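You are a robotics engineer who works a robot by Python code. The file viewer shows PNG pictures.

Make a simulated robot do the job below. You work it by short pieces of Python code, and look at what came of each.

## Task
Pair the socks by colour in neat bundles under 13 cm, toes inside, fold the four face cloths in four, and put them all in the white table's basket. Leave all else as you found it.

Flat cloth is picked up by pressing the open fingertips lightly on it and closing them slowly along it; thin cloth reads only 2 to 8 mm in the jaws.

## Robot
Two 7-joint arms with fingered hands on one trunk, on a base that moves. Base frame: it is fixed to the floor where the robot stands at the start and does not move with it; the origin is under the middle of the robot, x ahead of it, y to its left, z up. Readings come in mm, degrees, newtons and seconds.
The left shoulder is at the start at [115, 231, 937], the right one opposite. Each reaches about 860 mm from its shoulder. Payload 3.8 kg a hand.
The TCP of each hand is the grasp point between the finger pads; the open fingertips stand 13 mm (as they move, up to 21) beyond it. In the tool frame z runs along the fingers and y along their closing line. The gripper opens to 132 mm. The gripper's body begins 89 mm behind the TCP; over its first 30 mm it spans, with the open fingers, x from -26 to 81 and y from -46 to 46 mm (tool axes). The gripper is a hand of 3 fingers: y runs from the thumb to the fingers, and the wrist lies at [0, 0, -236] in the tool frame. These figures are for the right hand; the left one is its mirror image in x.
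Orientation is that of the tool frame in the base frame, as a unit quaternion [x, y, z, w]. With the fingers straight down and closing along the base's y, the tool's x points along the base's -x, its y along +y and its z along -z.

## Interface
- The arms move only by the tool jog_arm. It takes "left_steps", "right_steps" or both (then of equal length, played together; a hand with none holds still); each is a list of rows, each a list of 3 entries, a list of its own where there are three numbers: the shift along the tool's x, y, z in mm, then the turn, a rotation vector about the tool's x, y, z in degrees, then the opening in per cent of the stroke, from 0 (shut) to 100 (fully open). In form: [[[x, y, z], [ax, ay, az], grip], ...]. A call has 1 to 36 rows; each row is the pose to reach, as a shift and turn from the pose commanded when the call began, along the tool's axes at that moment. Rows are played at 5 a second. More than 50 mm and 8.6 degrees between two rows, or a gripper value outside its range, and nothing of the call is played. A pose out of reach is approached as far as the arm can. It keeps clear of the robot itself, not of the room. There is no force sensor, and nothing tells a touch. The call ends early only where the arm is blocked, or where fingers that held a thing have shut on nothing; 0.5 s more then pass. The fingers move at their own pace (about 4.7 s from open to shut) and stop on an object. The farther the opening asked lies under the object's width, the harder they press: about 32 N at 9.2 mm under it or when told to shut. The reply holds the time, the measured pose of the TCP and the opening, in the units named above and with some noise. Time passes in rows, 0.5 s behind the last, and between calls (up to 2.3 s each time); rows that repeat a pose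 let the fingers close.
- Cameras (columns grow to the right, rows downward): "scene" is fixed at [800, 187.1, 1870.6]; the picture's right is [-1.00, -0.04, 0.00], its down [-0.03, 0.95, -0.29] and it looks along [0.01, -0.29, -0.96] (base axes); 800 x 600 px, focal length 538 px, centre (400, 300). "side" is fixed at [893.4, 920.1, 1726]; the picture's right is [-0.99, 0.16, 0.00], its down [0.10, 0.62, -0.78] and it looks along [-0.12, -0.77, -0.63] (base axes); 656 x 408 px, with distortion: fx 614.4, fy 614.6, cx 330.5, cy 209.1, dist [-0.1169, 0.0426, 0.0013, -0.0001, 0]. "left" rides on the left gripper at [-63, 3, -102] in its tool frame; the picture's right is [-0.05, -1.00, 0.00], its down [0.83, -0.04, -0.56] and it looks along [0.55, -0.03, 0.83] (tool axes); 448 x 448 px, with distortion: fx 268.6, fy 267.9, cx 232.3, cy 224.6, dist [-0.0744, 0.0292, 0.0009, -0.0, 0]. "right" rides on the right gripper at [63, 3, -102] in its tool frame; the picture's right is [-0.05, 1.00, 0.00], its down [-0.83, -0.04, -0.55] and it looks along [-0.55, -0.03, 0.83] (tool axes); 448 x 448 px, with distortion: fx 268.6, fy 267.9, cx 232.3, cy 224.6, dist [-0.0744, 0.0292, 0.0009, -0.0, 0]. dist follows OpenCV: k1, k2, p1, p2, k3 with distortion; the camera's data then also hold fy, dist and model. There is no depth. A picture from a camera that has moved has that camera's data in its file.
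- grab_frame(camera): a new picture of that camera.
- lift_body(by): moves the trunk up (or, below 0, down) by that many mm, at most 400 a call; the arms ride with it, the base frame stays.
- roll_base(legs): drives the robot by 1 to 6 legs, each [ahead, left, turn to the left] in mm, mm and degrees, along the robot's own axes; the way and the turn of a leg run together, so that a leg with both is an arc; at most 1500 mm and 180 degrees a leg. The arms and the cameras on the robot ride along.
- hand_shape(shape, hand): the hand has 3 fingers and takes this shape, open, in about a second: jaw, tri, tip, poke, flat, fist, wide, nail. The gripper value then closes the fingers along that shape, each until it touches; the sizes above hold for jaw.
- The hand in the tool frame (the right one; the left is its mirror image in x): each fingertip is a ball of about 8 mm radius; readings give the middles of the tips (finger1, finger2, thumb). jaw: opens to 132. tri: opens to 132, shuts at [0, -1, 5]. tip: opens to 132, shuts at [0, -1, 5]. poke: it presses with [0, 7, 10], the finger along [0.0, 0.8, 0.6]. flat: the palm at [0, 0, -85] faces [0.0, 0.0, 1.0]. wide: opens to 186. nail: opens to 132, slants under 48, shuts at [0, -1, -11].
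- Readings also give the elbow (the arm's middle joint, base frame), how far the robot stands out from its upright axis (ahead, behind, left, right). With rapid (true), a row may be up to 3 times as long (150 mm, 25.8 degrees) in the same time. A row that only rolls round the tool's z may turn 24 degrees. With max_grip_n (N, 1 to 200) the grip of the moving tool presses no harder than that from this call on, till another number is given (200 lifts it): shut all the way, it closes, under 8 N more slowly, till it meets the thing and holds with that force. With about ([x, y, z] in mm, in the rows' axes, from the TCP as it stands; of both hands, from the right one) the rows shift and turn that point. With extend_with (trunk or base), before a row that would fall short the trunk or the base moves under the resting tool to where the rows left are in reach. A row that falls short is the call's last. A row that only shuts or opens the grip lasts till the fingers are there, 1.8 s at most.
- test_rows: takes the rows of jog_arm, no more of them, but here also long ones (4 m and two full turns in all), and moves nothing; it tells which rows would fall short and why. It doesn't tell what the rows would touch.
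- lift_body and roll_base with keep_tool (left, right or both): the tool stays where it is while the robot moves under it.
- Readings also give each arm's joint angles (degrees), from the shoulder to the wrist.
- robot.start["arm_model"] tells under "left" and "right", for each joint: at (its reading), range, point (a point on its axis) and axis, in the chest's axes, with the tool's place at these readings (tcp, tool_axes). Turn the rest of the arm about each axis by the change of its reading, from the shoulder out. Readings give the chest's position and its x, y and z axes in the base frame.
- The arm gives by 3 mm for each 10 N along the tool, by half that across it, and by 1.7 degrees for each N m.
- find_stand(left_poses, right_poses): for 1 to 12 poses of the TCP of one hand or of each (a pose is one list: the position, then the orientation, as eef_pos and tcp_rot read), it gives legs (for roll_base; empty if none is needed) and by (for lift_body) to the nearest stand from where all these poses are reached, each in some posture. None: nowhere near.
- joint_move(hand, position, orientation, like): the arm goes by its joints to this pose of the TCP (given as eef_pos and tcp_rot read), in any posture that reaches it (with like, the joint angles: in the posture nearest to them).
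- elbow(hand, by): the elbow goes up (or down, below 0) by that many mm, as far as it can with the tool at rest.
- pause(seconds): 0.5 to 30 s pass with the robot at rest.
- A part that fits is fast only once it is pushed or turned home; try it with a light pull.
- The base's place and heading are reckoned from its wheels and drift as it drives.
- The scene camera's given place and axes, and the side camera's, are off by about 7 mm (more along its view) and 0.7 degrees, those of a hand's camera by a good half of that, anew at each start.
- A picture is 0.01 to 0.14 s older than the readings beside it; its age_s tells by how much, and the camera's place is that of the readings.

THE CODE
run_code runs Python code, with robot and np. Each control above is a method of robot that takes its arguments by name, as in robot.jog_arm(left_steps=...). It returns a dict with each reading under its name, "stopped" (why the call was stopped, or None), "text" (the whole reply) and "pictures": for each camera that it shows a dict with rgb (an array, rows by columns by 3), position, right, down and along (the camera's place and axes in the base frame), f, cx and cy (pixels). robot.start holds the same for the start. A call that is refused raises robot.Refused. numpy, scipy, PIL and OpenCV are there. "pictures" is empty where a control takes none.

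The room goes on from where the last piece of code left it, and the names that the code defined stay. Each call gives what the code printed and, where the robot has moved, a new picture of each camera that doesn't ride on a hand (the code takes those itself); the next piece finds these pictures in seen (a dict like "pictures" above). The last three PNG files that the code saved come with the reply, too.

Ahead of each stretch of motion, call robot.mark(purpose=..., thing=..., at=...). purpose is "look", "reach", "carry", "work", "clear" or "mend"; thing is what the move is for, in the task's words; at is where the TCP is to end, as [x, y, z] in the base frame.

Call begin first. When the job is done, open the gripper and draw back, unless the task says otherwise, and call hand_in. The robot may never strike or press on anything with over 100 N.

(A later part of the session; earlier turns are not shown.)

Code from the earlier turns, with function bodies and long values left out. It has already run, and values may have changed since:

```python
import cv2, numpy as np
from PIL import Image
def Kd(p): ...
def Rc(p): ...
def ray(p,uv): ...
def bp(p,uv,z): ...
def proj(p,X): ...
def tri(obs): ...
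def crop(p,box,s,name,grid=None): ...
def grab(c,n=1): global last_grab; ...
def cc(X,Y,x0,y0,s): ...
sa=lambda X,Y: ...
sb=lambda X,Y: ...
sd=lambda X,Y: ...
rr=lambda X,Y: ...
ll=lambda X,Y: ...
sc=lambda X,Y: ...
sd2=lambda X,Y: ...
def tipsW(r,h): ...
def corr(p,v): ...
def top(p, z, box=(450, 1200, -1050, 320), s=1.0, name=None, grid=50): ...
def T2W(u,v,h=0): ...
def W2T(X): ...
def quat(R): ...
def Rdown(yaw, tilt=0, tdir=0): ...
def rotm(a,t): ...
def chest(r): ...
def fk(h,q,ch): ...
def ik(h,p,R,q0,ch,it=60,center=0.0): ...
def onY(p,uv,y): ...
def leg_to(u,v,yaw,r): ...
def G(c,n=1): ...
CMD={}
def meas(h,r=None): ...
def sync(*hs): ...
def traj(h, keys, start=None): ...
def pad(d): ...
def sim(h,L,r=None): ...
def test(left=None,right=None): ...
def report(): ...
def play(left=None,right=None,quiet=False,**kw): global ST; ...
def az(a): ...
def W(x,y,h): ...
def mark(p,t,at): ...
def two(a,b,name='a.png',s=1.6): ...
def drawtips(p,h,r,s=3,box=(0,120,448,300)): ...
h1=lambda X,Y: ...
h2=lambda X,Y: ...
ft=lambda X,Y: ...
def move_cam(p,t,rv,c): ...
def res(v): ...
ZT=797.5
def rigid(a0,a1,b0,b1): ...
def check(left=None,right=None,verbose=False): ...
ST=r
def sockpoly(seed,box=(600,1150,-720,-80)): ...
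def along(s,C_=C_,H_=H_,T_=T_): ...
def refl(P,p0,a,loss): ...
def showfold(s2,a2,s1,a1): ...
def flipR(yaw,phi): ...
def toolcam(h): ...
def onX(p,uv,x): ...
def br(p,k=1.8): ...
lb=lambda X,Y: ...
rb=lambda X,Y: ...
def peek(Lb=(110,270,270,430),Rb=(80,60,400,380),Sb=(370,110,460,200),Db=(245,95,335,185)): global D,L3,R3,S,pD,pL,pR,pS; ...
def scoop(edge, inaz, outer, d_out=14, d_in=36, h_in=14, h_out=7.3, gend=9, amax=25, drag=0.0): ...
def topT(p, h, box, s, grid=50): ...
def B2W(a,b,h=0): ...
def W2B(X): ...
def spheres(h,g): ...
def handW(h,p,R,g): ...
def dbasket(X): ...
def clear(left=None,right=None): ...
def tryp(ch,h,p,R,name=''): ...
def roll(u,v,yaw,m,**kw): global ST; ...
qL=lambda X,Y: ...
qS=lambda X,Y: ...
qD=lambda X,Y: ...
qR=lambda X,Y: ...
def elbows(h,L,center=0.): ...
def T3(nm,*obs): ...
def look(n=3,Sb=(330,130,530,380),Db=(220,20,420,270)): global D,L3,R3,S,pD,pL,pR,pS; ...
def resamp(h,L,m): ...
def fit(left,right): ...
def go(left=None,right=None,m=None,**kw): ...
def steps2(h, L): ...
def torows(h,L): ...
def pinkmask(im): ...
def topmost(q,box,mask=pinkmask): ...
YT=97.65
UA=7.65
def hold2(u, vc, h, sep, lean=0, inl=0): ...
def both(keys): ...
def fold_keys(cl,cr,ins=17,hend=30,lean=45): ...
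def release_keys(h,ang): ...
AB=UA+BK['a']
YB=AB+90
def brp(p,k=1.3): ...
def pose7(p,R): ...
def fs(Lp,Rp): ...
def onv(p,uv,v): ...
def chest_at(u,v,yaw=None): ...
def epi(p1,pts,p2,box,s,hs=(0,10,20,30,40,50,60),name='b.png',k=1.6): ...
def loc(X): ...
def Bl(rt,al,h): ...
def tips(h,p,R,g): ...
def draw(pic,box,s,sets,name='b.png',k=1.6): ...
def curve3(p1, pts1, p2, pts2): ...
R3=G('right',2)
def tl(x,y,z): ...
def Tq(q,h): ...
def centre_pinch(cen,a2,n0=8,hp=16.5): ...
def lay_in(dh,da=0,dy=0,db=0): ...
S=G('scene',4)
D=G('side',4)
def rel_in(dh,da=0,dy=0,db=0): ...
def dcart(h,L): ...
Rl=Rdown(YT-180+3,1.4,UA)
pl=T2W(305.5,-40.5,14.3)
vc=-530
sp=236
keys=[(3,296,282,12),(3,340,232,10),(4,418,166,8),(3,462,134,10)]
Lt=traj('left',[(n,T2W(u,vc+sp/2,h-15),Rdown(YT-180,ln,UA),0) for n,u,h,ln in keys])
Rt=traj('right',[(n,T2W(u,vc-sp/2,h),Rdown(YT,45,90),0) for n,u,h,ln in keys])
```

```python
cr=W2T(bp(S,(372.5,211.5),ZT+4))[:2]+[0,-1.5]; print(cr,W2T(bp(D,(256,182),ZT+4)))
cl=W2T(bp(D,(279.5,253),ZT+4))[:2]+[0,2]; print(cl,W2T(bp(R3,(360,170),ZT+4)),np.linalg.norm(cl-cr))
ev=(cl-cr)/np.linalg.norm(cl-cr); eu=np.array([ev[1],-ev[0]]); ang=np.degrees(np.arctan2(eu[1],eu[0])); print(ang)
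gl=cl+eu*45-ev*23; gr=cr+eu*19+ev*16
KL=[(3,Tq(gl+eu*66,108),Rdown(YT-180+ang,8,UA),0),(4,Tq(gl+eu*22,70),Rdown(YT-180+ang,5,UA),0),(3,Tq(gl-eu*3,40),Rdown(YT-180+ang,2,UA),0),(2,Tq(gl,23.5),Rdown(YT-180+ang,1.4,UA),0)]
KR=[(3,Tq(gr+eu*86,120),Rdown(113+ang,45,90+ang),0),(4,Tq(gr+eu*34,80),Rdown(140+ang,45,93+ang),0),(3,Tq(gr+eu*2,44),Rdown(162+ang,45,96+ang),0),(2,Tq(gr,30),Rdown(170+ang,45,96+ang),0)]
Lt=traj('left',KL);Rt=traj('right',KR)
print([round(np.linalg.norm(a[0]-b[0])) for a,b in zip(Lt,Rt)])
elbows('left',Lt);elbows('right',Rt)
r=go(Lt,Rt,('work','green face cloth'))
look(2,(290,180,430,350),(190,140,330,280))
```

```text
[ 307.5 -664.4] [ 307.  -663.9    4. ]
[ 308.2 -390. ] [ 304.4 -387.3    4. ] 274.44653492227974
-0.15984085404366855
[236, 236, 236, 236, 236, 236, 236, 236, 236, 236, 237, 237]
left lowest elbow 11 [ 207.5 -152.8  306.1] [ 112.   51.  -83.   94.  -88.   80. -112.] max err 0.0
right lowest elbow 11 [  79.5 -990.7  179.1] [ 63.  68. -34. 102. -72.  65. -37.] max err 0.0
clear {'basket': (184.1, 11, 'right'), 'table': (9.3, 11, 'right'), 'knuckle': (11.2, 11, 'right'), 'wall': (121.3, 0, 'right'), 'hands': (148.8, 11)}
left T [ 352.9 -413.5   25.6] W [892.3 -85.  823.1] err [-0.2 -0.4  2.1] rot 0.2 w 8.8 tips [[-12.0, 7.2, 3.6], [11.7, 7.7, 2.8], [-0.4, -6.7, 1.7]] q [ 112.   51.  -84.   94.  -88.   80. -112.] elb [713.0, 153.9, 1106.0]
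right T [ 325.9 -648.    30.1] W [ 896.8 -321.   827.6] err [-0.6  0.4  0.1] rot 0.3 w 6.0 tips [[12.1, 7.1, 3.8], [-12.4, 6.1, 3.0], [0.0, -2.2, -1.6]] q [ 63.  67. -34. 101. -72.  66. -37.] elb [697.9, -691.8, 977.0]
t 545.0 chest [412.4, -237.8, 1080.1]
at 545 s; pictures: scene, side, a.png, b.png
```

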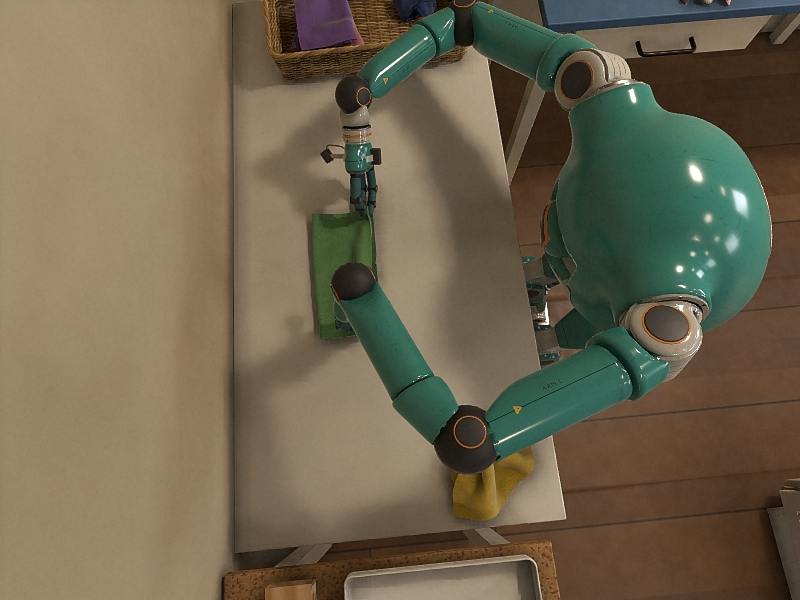

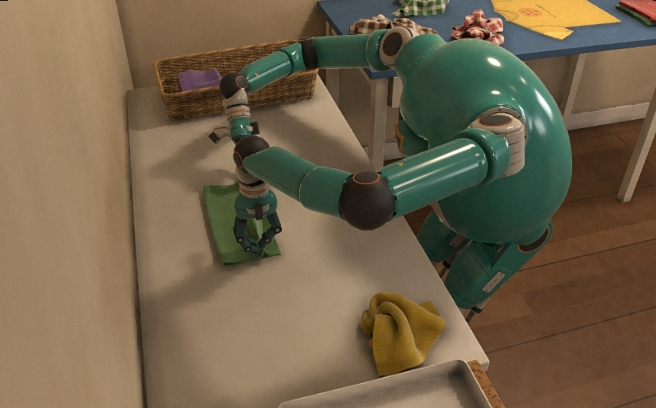

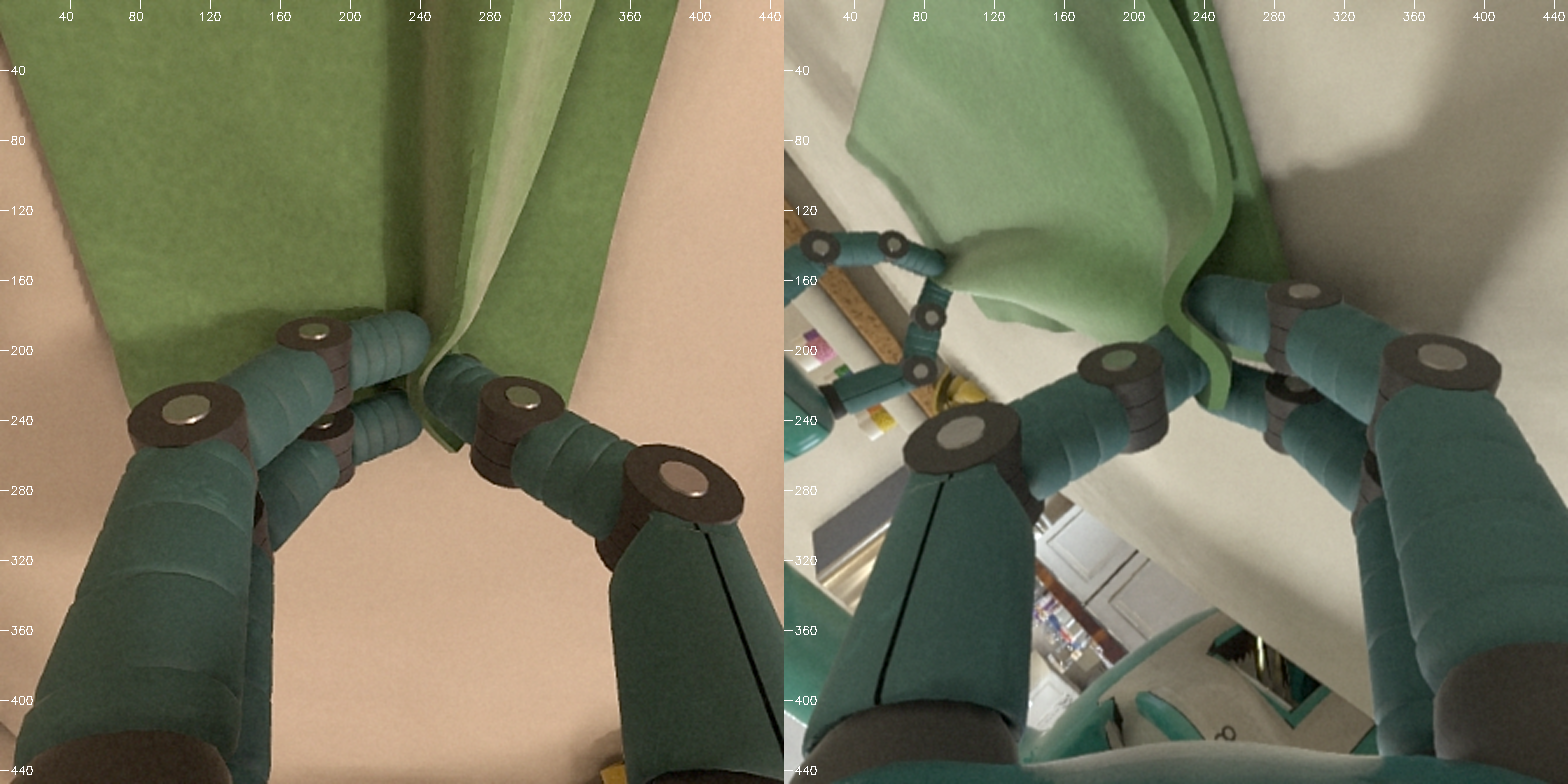

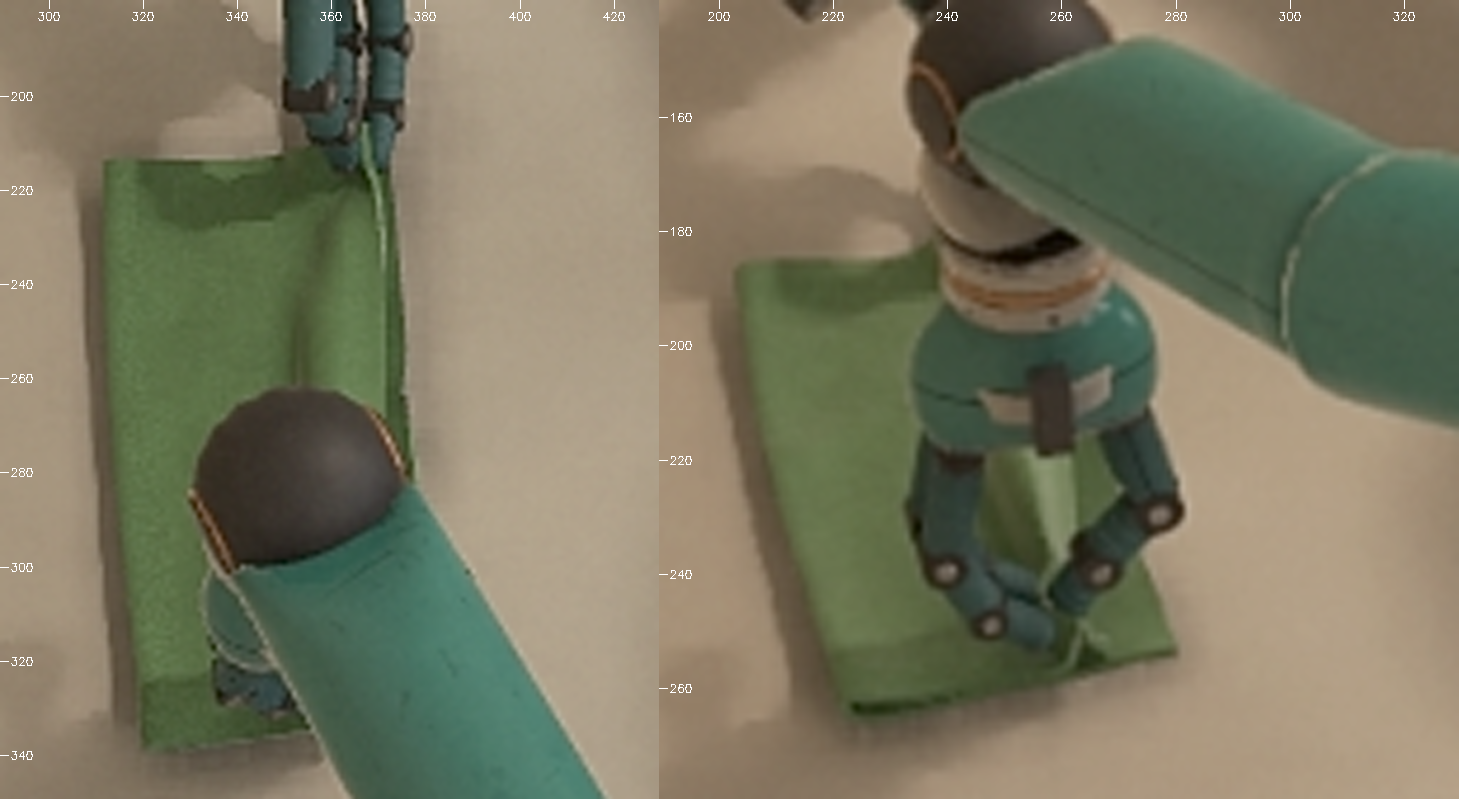

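```python
Rv=Rdown(YT-180+ang,1.4,UA)
KL=[(2,Tq(gl-eu*4,25.5),Rv,12),(5,Tq(gl-eu*18,25),Rv,35),(3,Tq(gl-eu*20+ev*8,75),Rv,35),(5,T2W(290,-300,140),Rdown(-50),34)]
KR=[(3,Tq(gr-ev*5,32),Rdown(170+ang,44,96+ang),15),(4,Tq(gr-ev*32-eu*3,38),Rdown(170+ang,34,96+ang),26),(3,Tq(gr-ev*40+eu*4,85),Rdown(174+ang,20,96+ang),36),(5,T2W(368,-570,115),Rdown(186,0,96),54)]
Lt=traj('left',KL);Rt=traj('right',KR)
elbows('left',Lt);elbows('right',Rt)
r=go(Lt,Rt,('clear','green face cloth'))
look(2,(290,180,430,350),(190,140,330,280))
```

```text
left lowest elbow 0 [ 206.4 -152.8  308.3] [ 112.   51.  -84.   94.  -88.   80. -112.] max err 0.0
right lowest elbow 0 [  79.  -990.1  180.2] [ 63.  67. -34. 101. -72.  66. -37.] max err 0.0
clear {'basket': (184.4, 2, 'right'), 'table': (7.8, 2, 'right'), 'knuckle': (10.7, 2, 'right'), 'wall': (165.1, 14, 'right'), 'hands': (149.2, 1)}
left T [ 289.6 -300.2  140.5] W [814.5  18.8 938. ] err [-0.4 -0.3  0.5] rot 0.1 w 33.8 tips [[-11.6, 25.3, 5.0], [12.4, 25.2, 5.2], [-0.6, -27.3, 4.0]] q [120.  76. -78. 112. -75.  89. -85.] elb [621.1, 247.9, 1169.1]
right T [ 368.4 -570.5  115.2] W [ 928.6 -238.6  912.7] err [ 0.5 -0.5  0.2] rot 0.3 w 53.0 tips [[11.3, 35.1, 5.9], [-11.9, 34.8, 5.6], [0.8, -35.7, 3.6]] q [109.  44. -61.  85. -91. 102. -24.] elb [812.0, -506.2, 1090.0]
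t 548.5 chest [413.7, -237.9, 1077.9]
at 549 s; pictures: scene, side, a.png, b.png
```

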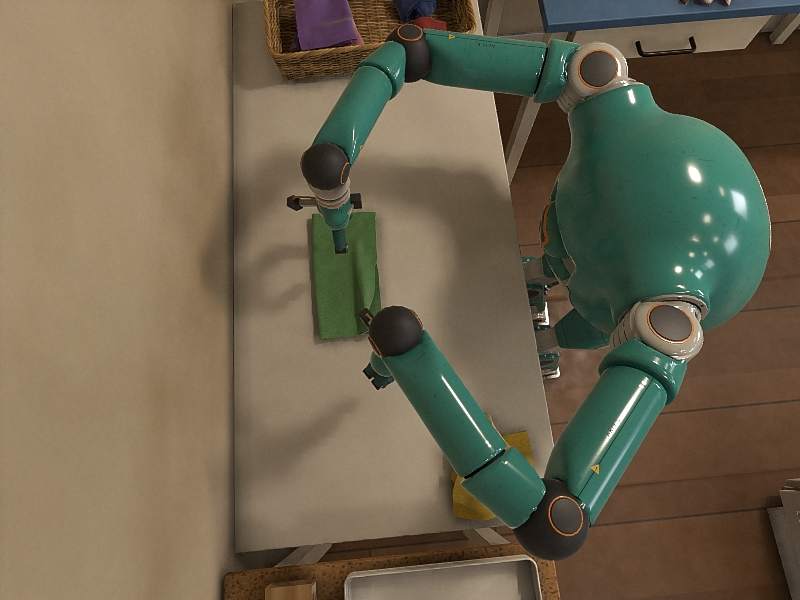

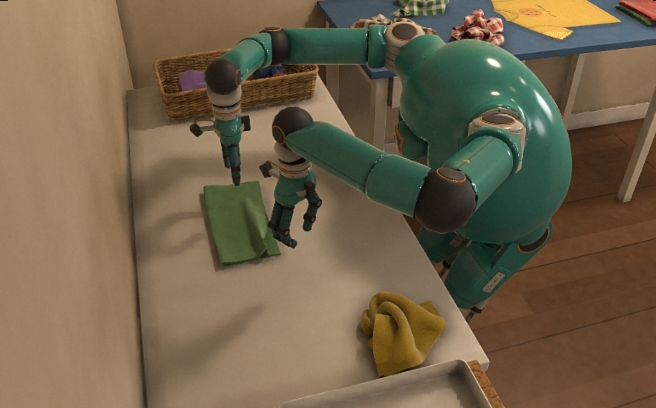

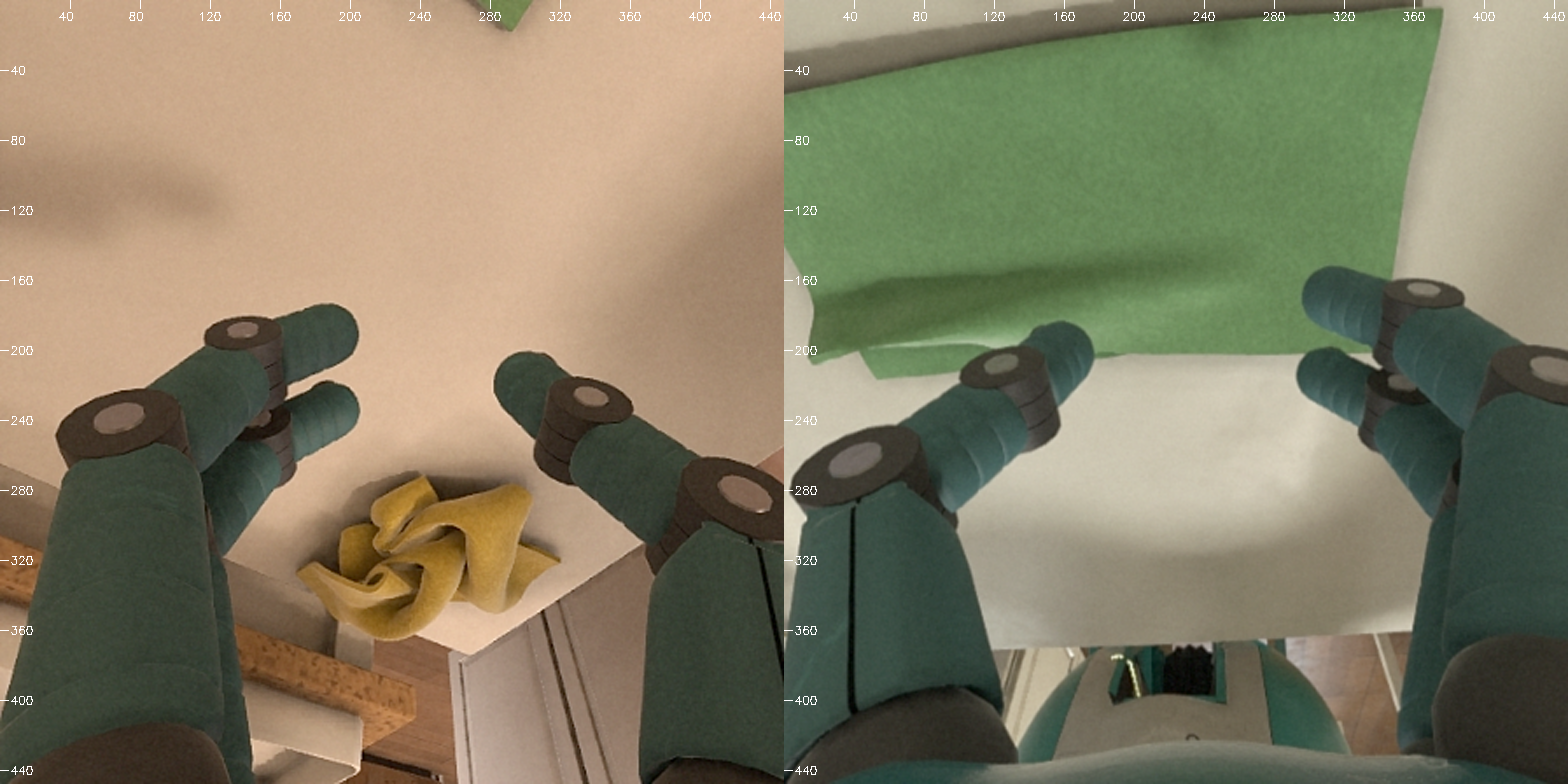

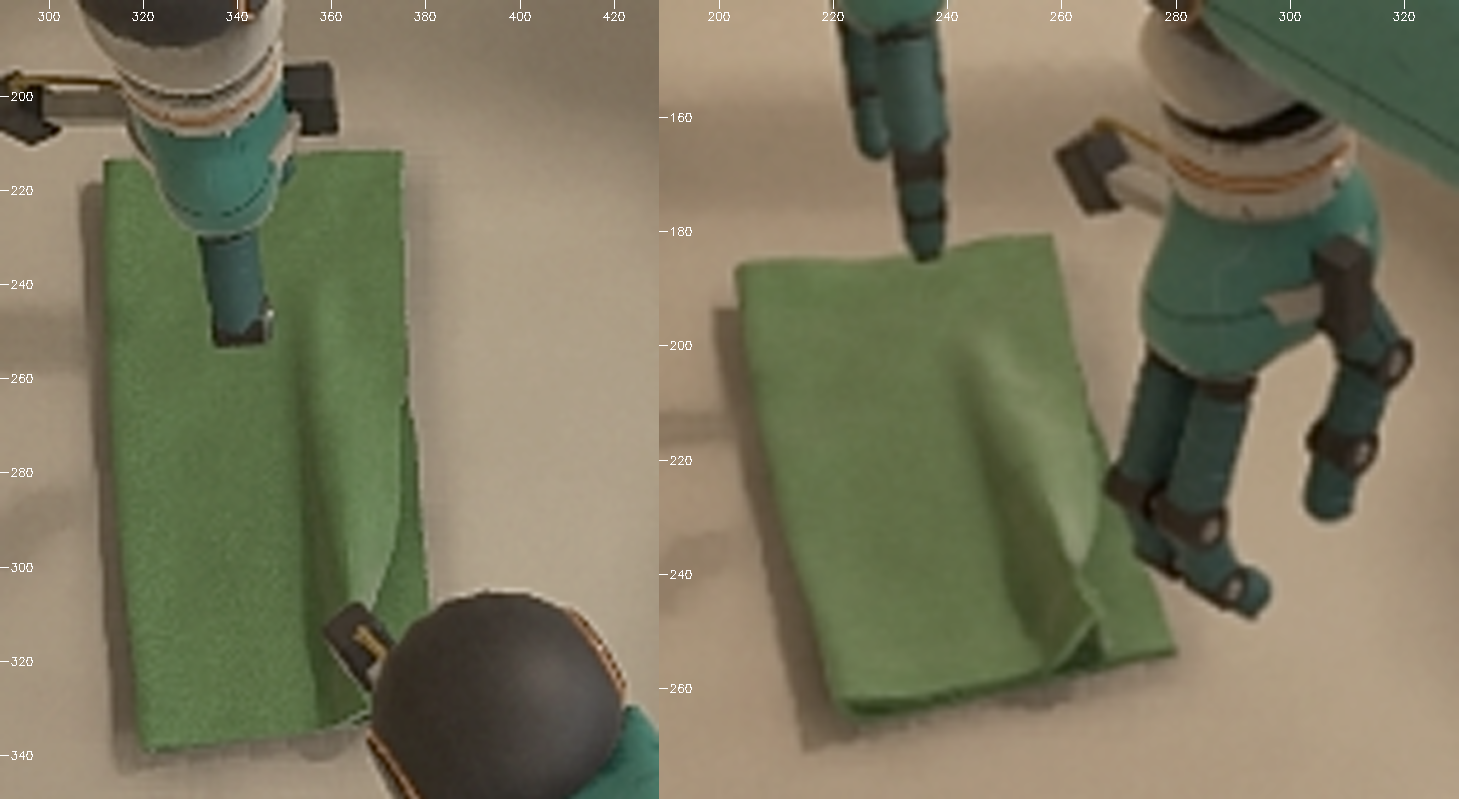

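```python
nr=W2T(bp(S,(375,211.5),ZT+7)); frr=W2T(T3('far right',(R3,(376,4)),(S,(312,214)))); fl=W2T(bp(S,(320,339),ZT+20)); nl=np.array([308.2,-390,4])
print(nr,frr,fl)
cen=(nr+frr+fl+nl)[:2]/4; e=(nl+fl-nr-frr)[:2]; a2=np.degrees(np.arctan2(e[1],e[0]))-90; print(cen,a2)
Rt=centre_pinch(cen+[2,0],a2,4,16)
r=go(None,Rt,('reach','green face cloth'))
look(2,(290,180,430,350),(190,140,330,280))
```

```text
far right [1019. -336.] h -16 [1.8, 1.8]
[ 302.  -660.9    7. ] [ 444.6 -678.8  -16.4] [ 435.8 -382.7   20. ]
[ 372.6 -528.1] 0.25513350586827244
clear {'basket': (395.5, 0, 'right'), 'table': (3.0, 7, 'right'), 'knuckle': (21.0, 7, 'right'), 'wall': (158.3, 3, 'right'), 'hands': (116.2, 22)}
left T [ 289.2 -299.9  140.3] W [814.   19.1 937.8] err [-0.9  0.   0.3] rot 0.1 w 33.8 tips [[-11.6, 25.3, 5.0], [12.4, 25.2, 5.2], [-0.6, -27.3, 4.0]] q [120.  76. -78. 112. -75.  89. -85.] elb [621.1, 247.9, 1169.1]
right T [ 375.2 -527.9   18.6] W [ 929.6 -195.5  816.1] err [0.5 0.2 2.6] rot 0.3 w 15.6 tips [[11.5, 11.2, 3.0], [-11.7, 11.0, 2.4], [-0.4, -11.5, 1.6]] q [104.  36. -66.  79. -98.  93. -26.] elb [812.0, -468.9, 1041.1]
t 554.6 chest [413.2, -237.7, 1077.9]
at 555 s; pictures: scene, side, a.png, b.png
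```

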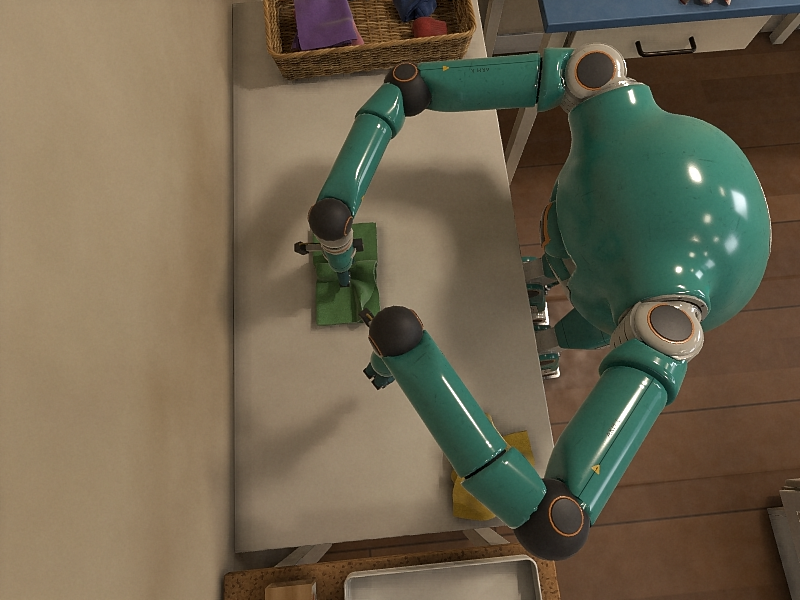

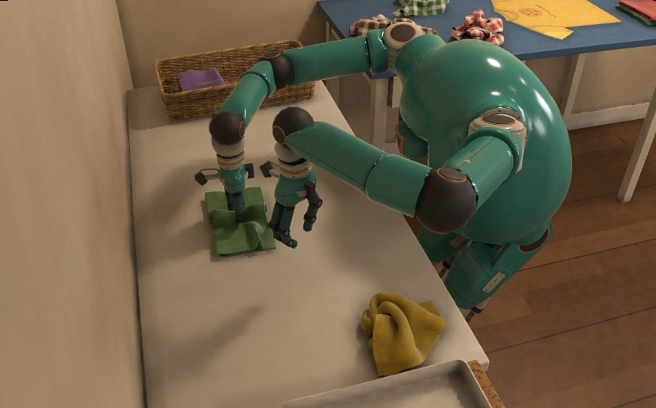

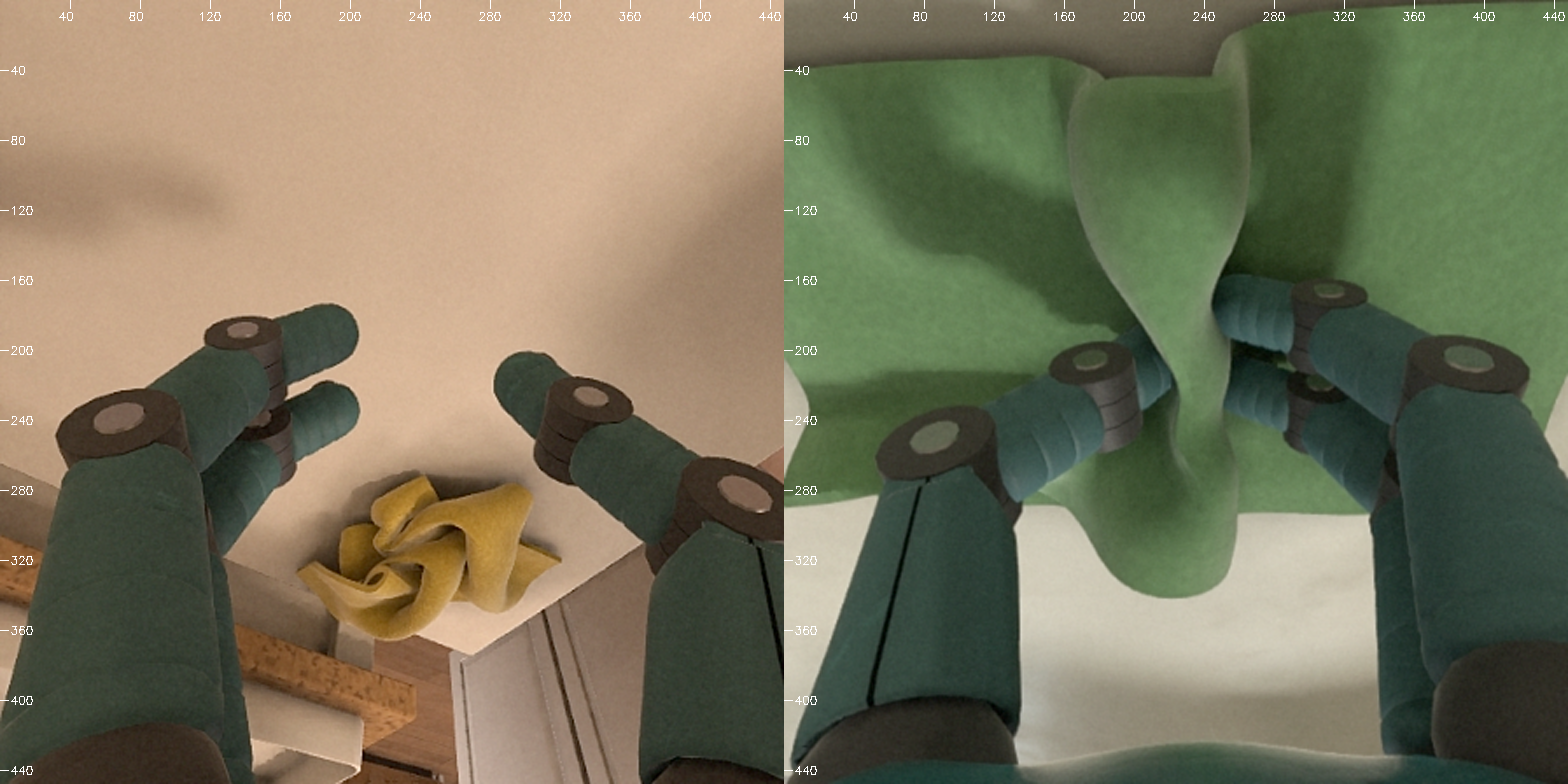

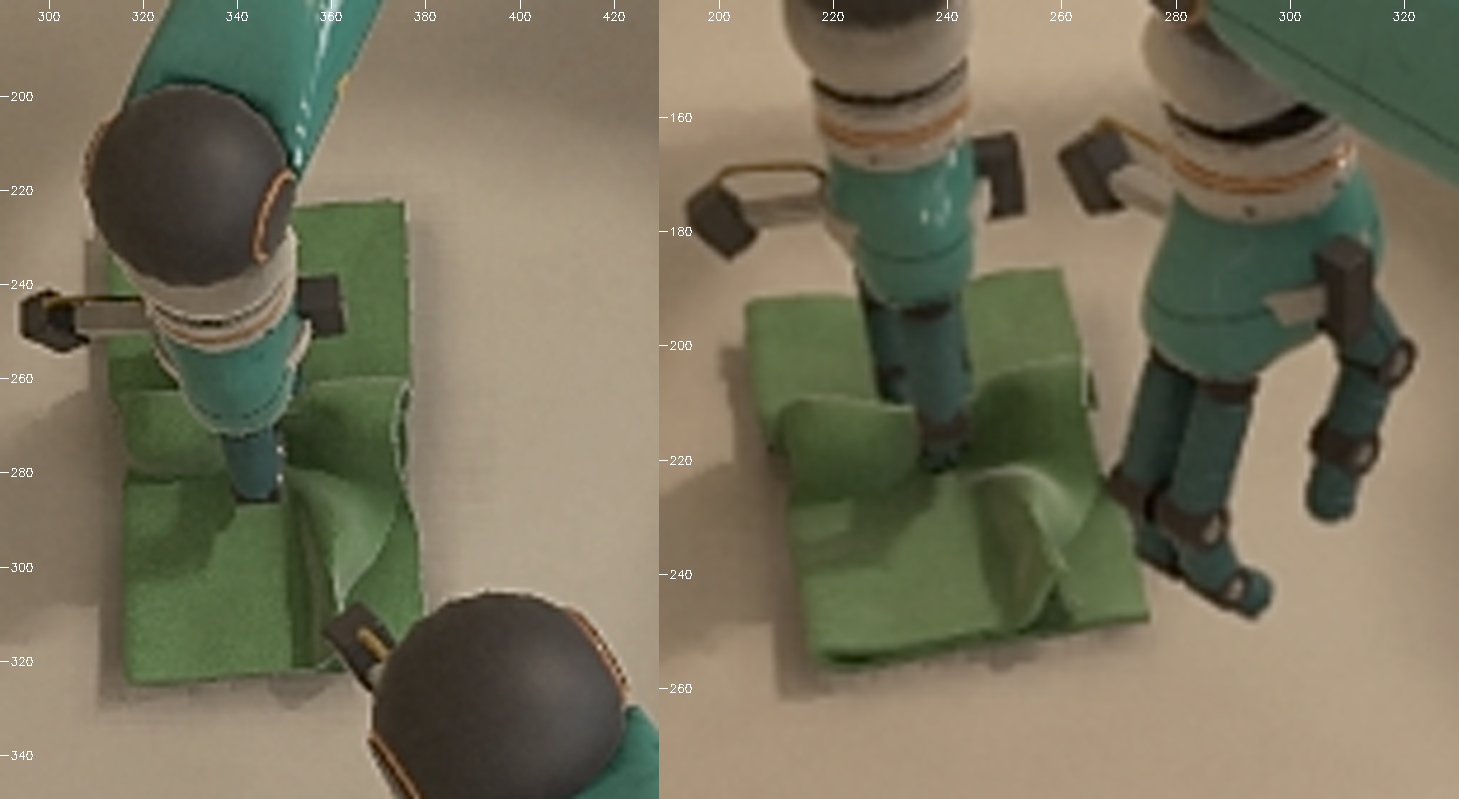

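```python
p0,R0=CMD['right']; t0=W2T(p0)
Rt=traj('right',[(3,T2W(t0[0],t0[1],70),R0,0),(4,T2W(t0[0],t0[1]-4,175),R0,0),(4,T2W(t0[0],t0[1]-70,255),Rdown(170),0),(5,T2W(380,-780,280),Rdown(148,10,AB),0)])
elbows('right',Rt)
r=go(None,Rt,('carry','green face cloth'))
look(1,(270,50,390,170),(160,30,280,150))
```

```text
right lowest elbow 0 [ 222.2 -784.9  249.1] [105.  36. -66.  79. -98.  94. -25.] max err 0.0
clear {'basket': (278.0, 15, 'right'), 'table': (16.3, 0, 'right'), 'knuckle': (34.3, 0, 'right'), 'wall': (158.3, 0, 'right'), 'hands': (114.6, 4)}
left T [ 289.6 -299.5  140.2] W [814.4  19.5 937.7] err [-0.5  0.4  0.2] rot 0.1 w 33.8 tips [[-11.6, 25.3, 5.0], [12.4, 25.2, 5.2], [-0.6, -27.3, 4.0]] q [119.  76. -78. 112. -75.  89. -85.] elb [620.9, 247.9, 1170.0]
right T [ 380.3 -780.4  280.8] W [ 968.3 -445.  1078.3] err [ 0.3 -0.3  0.8] rot 0.3 w 13.2 tips [[12.4, 10.0, 3.8], [-11.6, 9.9, 2.5], [-0.8, -8.7, 0.9]] q [130.  77. -76.  87. -77. 100. -10.] elb [727.0, -648.0, 1210.0]
t 558.3 chest [413.0, -237.6, 1078.9]
at 559 s; pictures: scene, side, a.png, b.png
```

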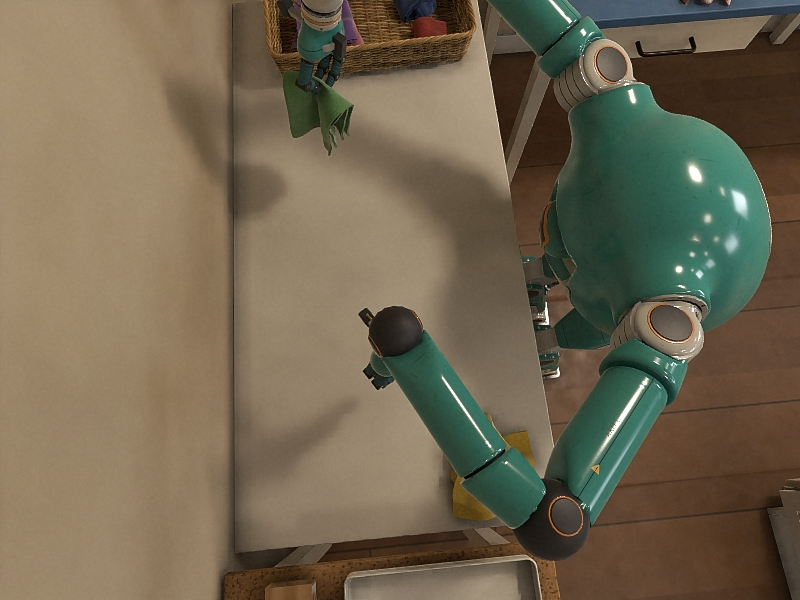

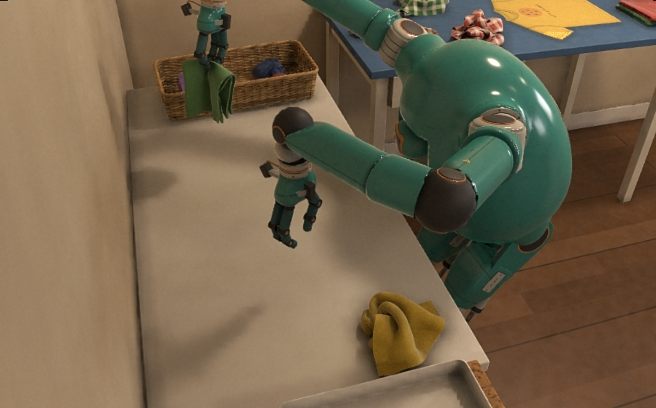

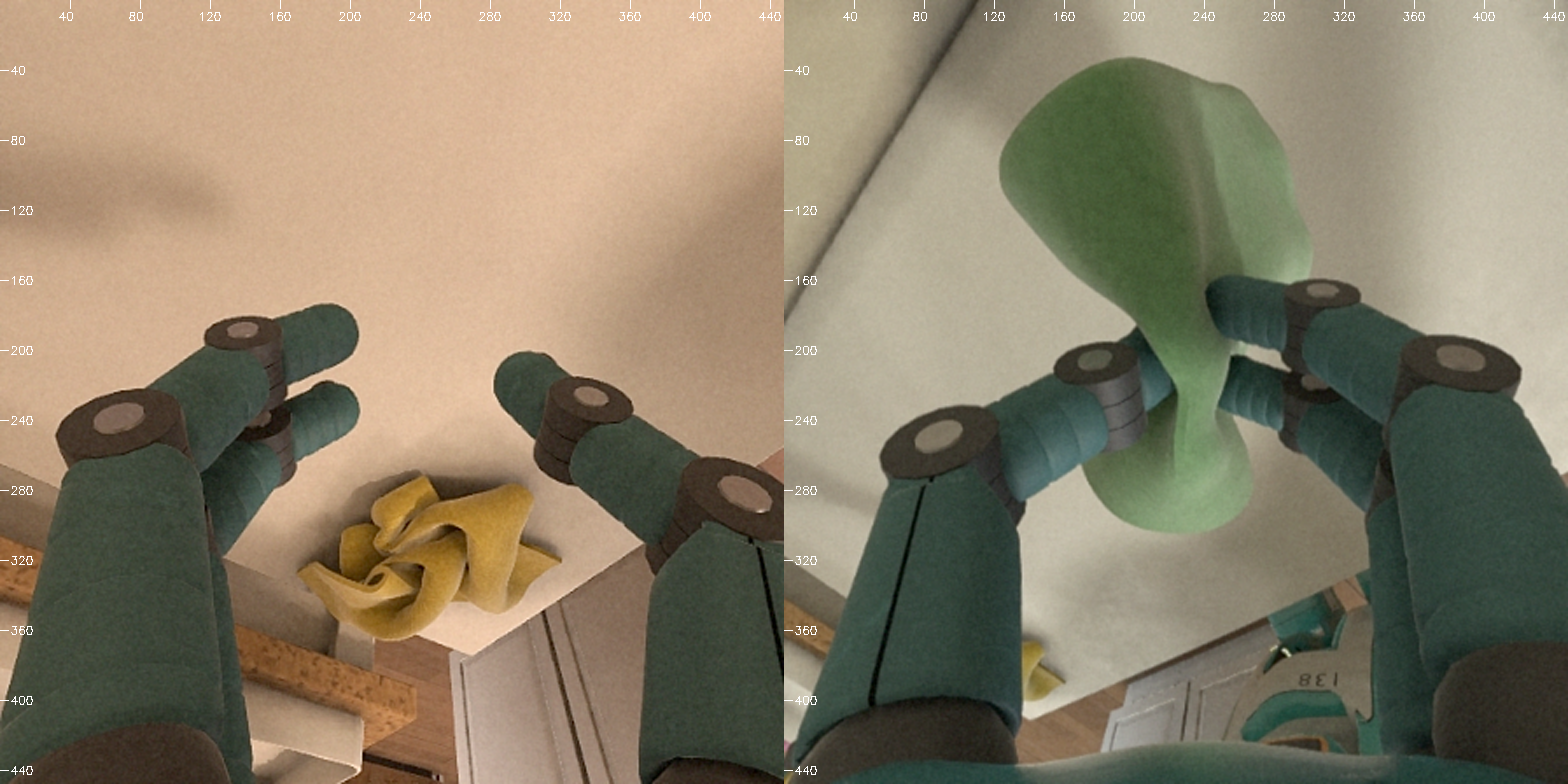

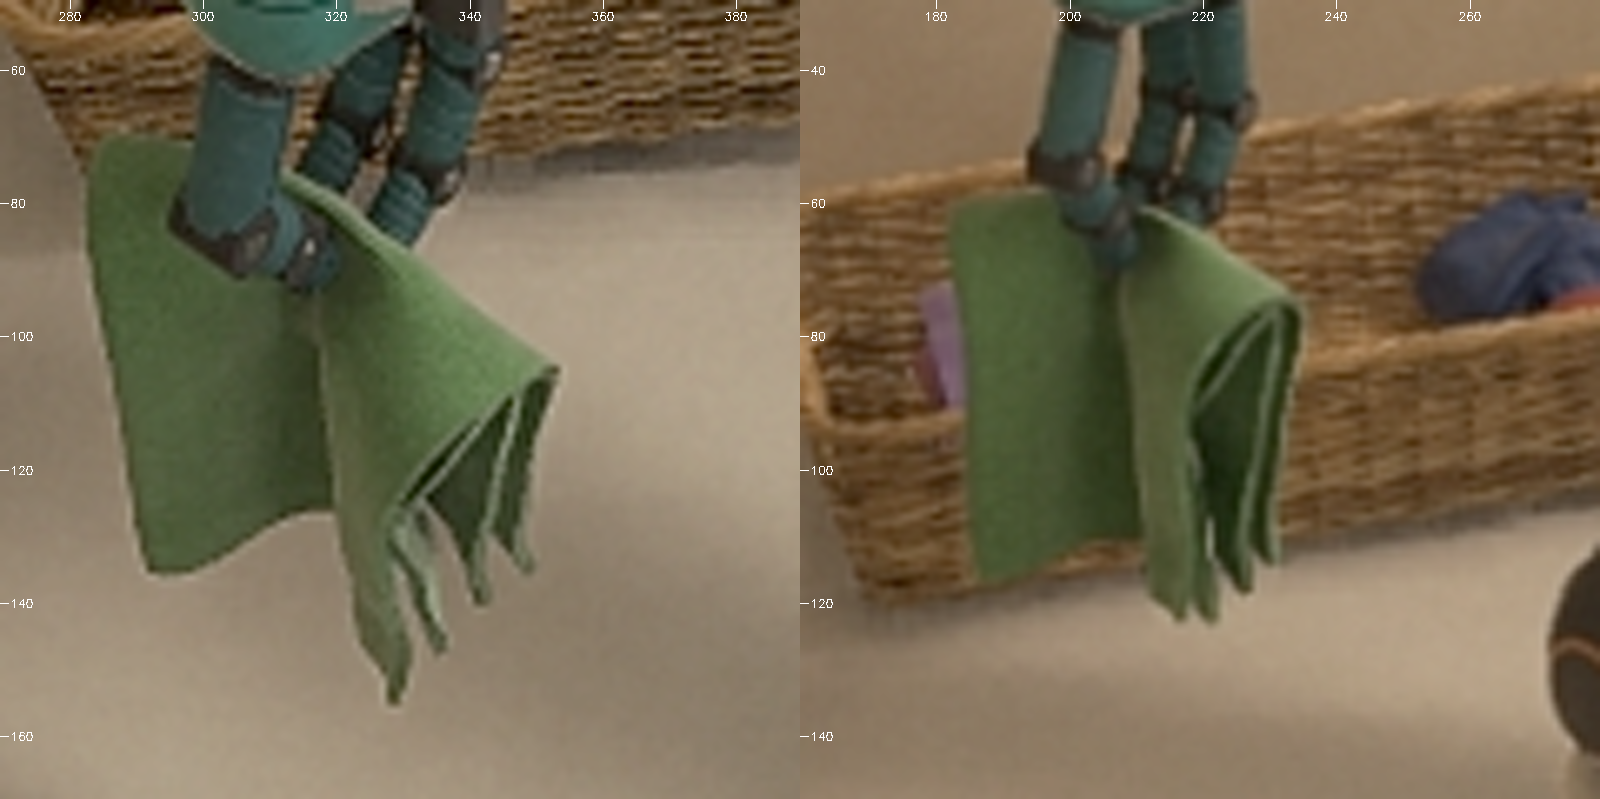

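```python
K=lay_in(37,-6,-3,5); K[0]=(9,B2W(140,9,268),Rdown(YB-3,36,AB),0)
Rt=traj('right',[(4,T2W(400,-930,290),Rdown(128,20,AB),0)]+[(7,)+K[0][1:]]+K[1:])
elbows('right',Rt)
r=go(None,Rt,('carry','green face cloth'))
look(2,(270,0,400,80),(150,30,280,130))
a=crop(br(S,1.9),(275,0,395,70),8,'c.png',10); b=crop(br(D,1.9),(160,45,260,110),9.6,'c.png',10); Image.fromarray(np.vstack([a,b[:,:960]])).save('c.png')
```

```text
right lowest elbow 14 [  -12.  -1038.7   364.9] [104. 105. -82.  66. -61.  54. -10.] max err 0.0
clear {'basket': (50.7, 23, 'right'), 'table': (51.5, 23, 'right'), 'knuckle': (51.6, 23, 'right'), 'wall': (181.4, 9, 'right'), 'hands': (409.7, 0)}
left T [ 289.5 -299.7  140.3] W [814.3  19.3 937.8] err [-0.6  0.2  0.3] rot 0.1 w 33.8 tips [[-11.6, 25.3, 5.0], [12.4, 25.2, 5.2], [-0.6, -27.3, 4.0]] q [119.  76. -78. 112. -75.  89. -85.] elb [620.9, 247.9, 1170.0]
right T [  325.2 -1138.4    72.1] W [ 961.4 -807.2  869.6] err [ 0.7 -0.4  1.1] rot 0.3 w 11.2 tips [[12.7, 8.6, 2.3], [-11.9, 7.7, 3.1], [0.3, -9.8, 1.5]] q [ 100.  119. -108.   90.  -22.   18.  -52.] elb [533.1, -774.1, 1169.8]
t 565.2 chest [412.9, -237.7, 1078.8]
at 565 s; pictures: scene, side, a.png, c.png
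```

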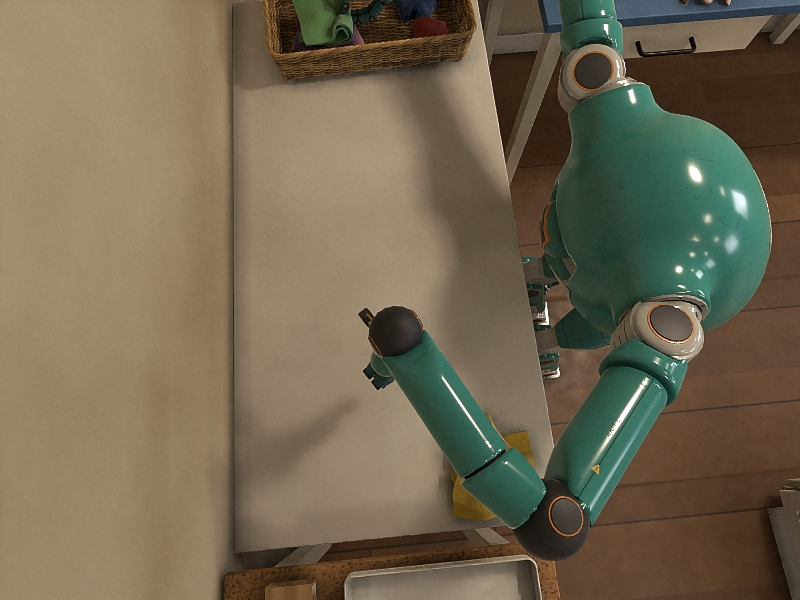

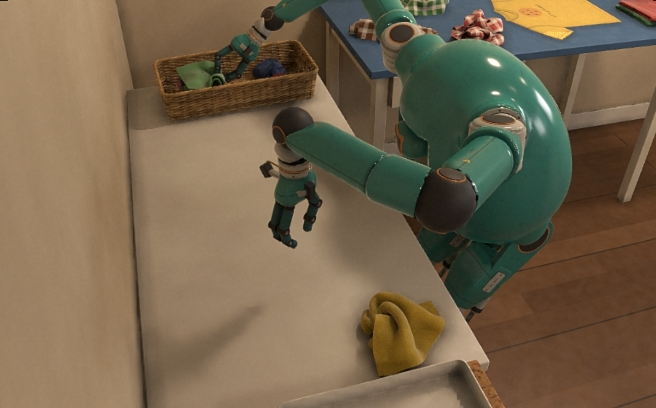

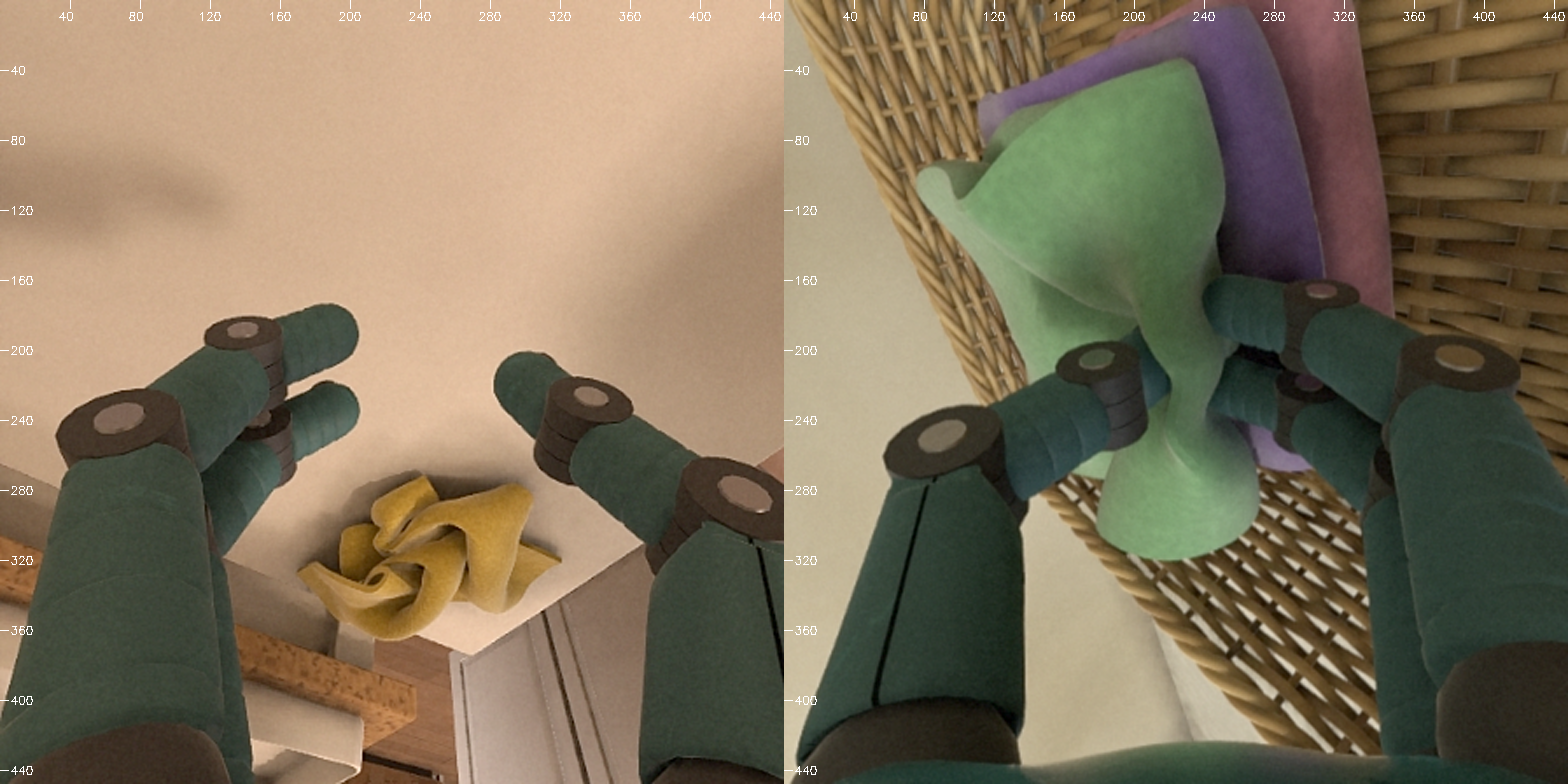

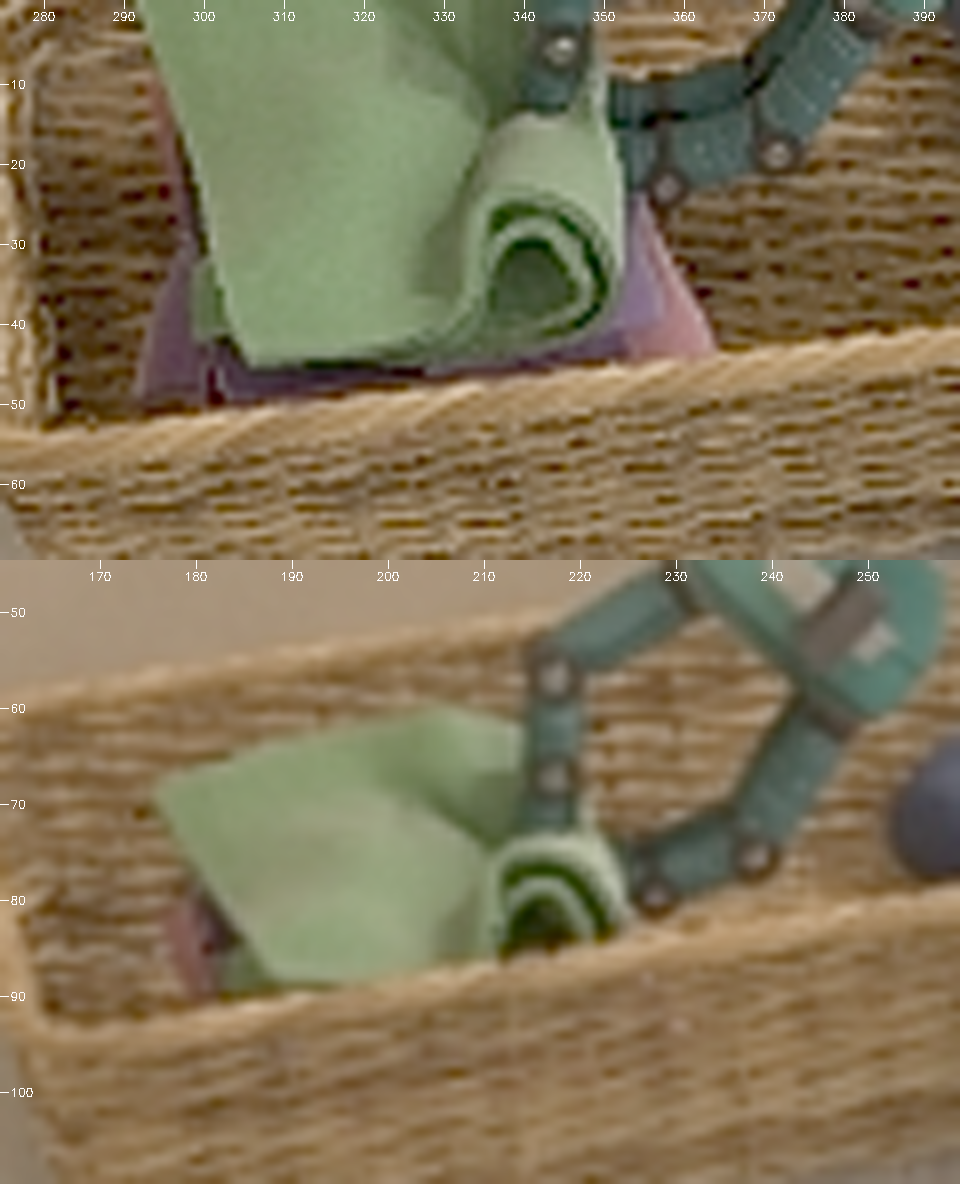

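```python
Rt=traj('right',[(2,B2W(42,9,70),Rdown(YB-5,48,AB),0)]+rel_in(35,-14,-3,5)+[(4,B2W(-75,-8,215),Rdown(YB-2,8,AB),34)])
elbows('right',Rt)
r=go(None,Rt,('clear','green face cloth'))
look(3,(255,0,475,90),(140,0,320,130))
crop(br(R3,1.3),(0,0,448,260),3.4,'c.png',20);
```

```text
right lowest elbow 0 [  -98.5 -1048.4   372.2] [ 101.  120. -109.   91.  -21.   18.  -53.] max err 0.0
clear {'basket': (50.2, 1, 'right'), 'table': (47.6, 5, 'right'), 'knuckle': (48.9, 5, 'right'), 'wall': (270.4, 14, 'left'), 'hands': (724.0, 0)}
left T [ 289.6 -299.9  140.2] W [814.4  19.1 937.7] err [-0.5  0.   0.2] rot 0.1 w 33.8 tips [[-11.6, 25.3, 5.0], [12.4, 25.2, 5.2], [-0.6, -27.3, 4.0]] q [119.  76. -78. 112. -75.  89. -85.] elb [620.9, 247.9, 1170.0]
right T [  201.8 -1160.5   215.9] W [ 842.  -845.5 1013.4] err [ 1.4 -0.2  0.9] rot 0.3 w 34.0 tips [[12.4, 25.5, 5.0], [-12.1, 24.4, 5.3], [0.8, -26.0, 3.7]] q [ 76. 123. -56.  74. -61.  87. -21.] elb [528.0, -759.1, 1211.9]
t 568.8 chest [413.1, -237.8, 1079.0]
at 569 s; pictures: scene, side, a.png, c.png
```

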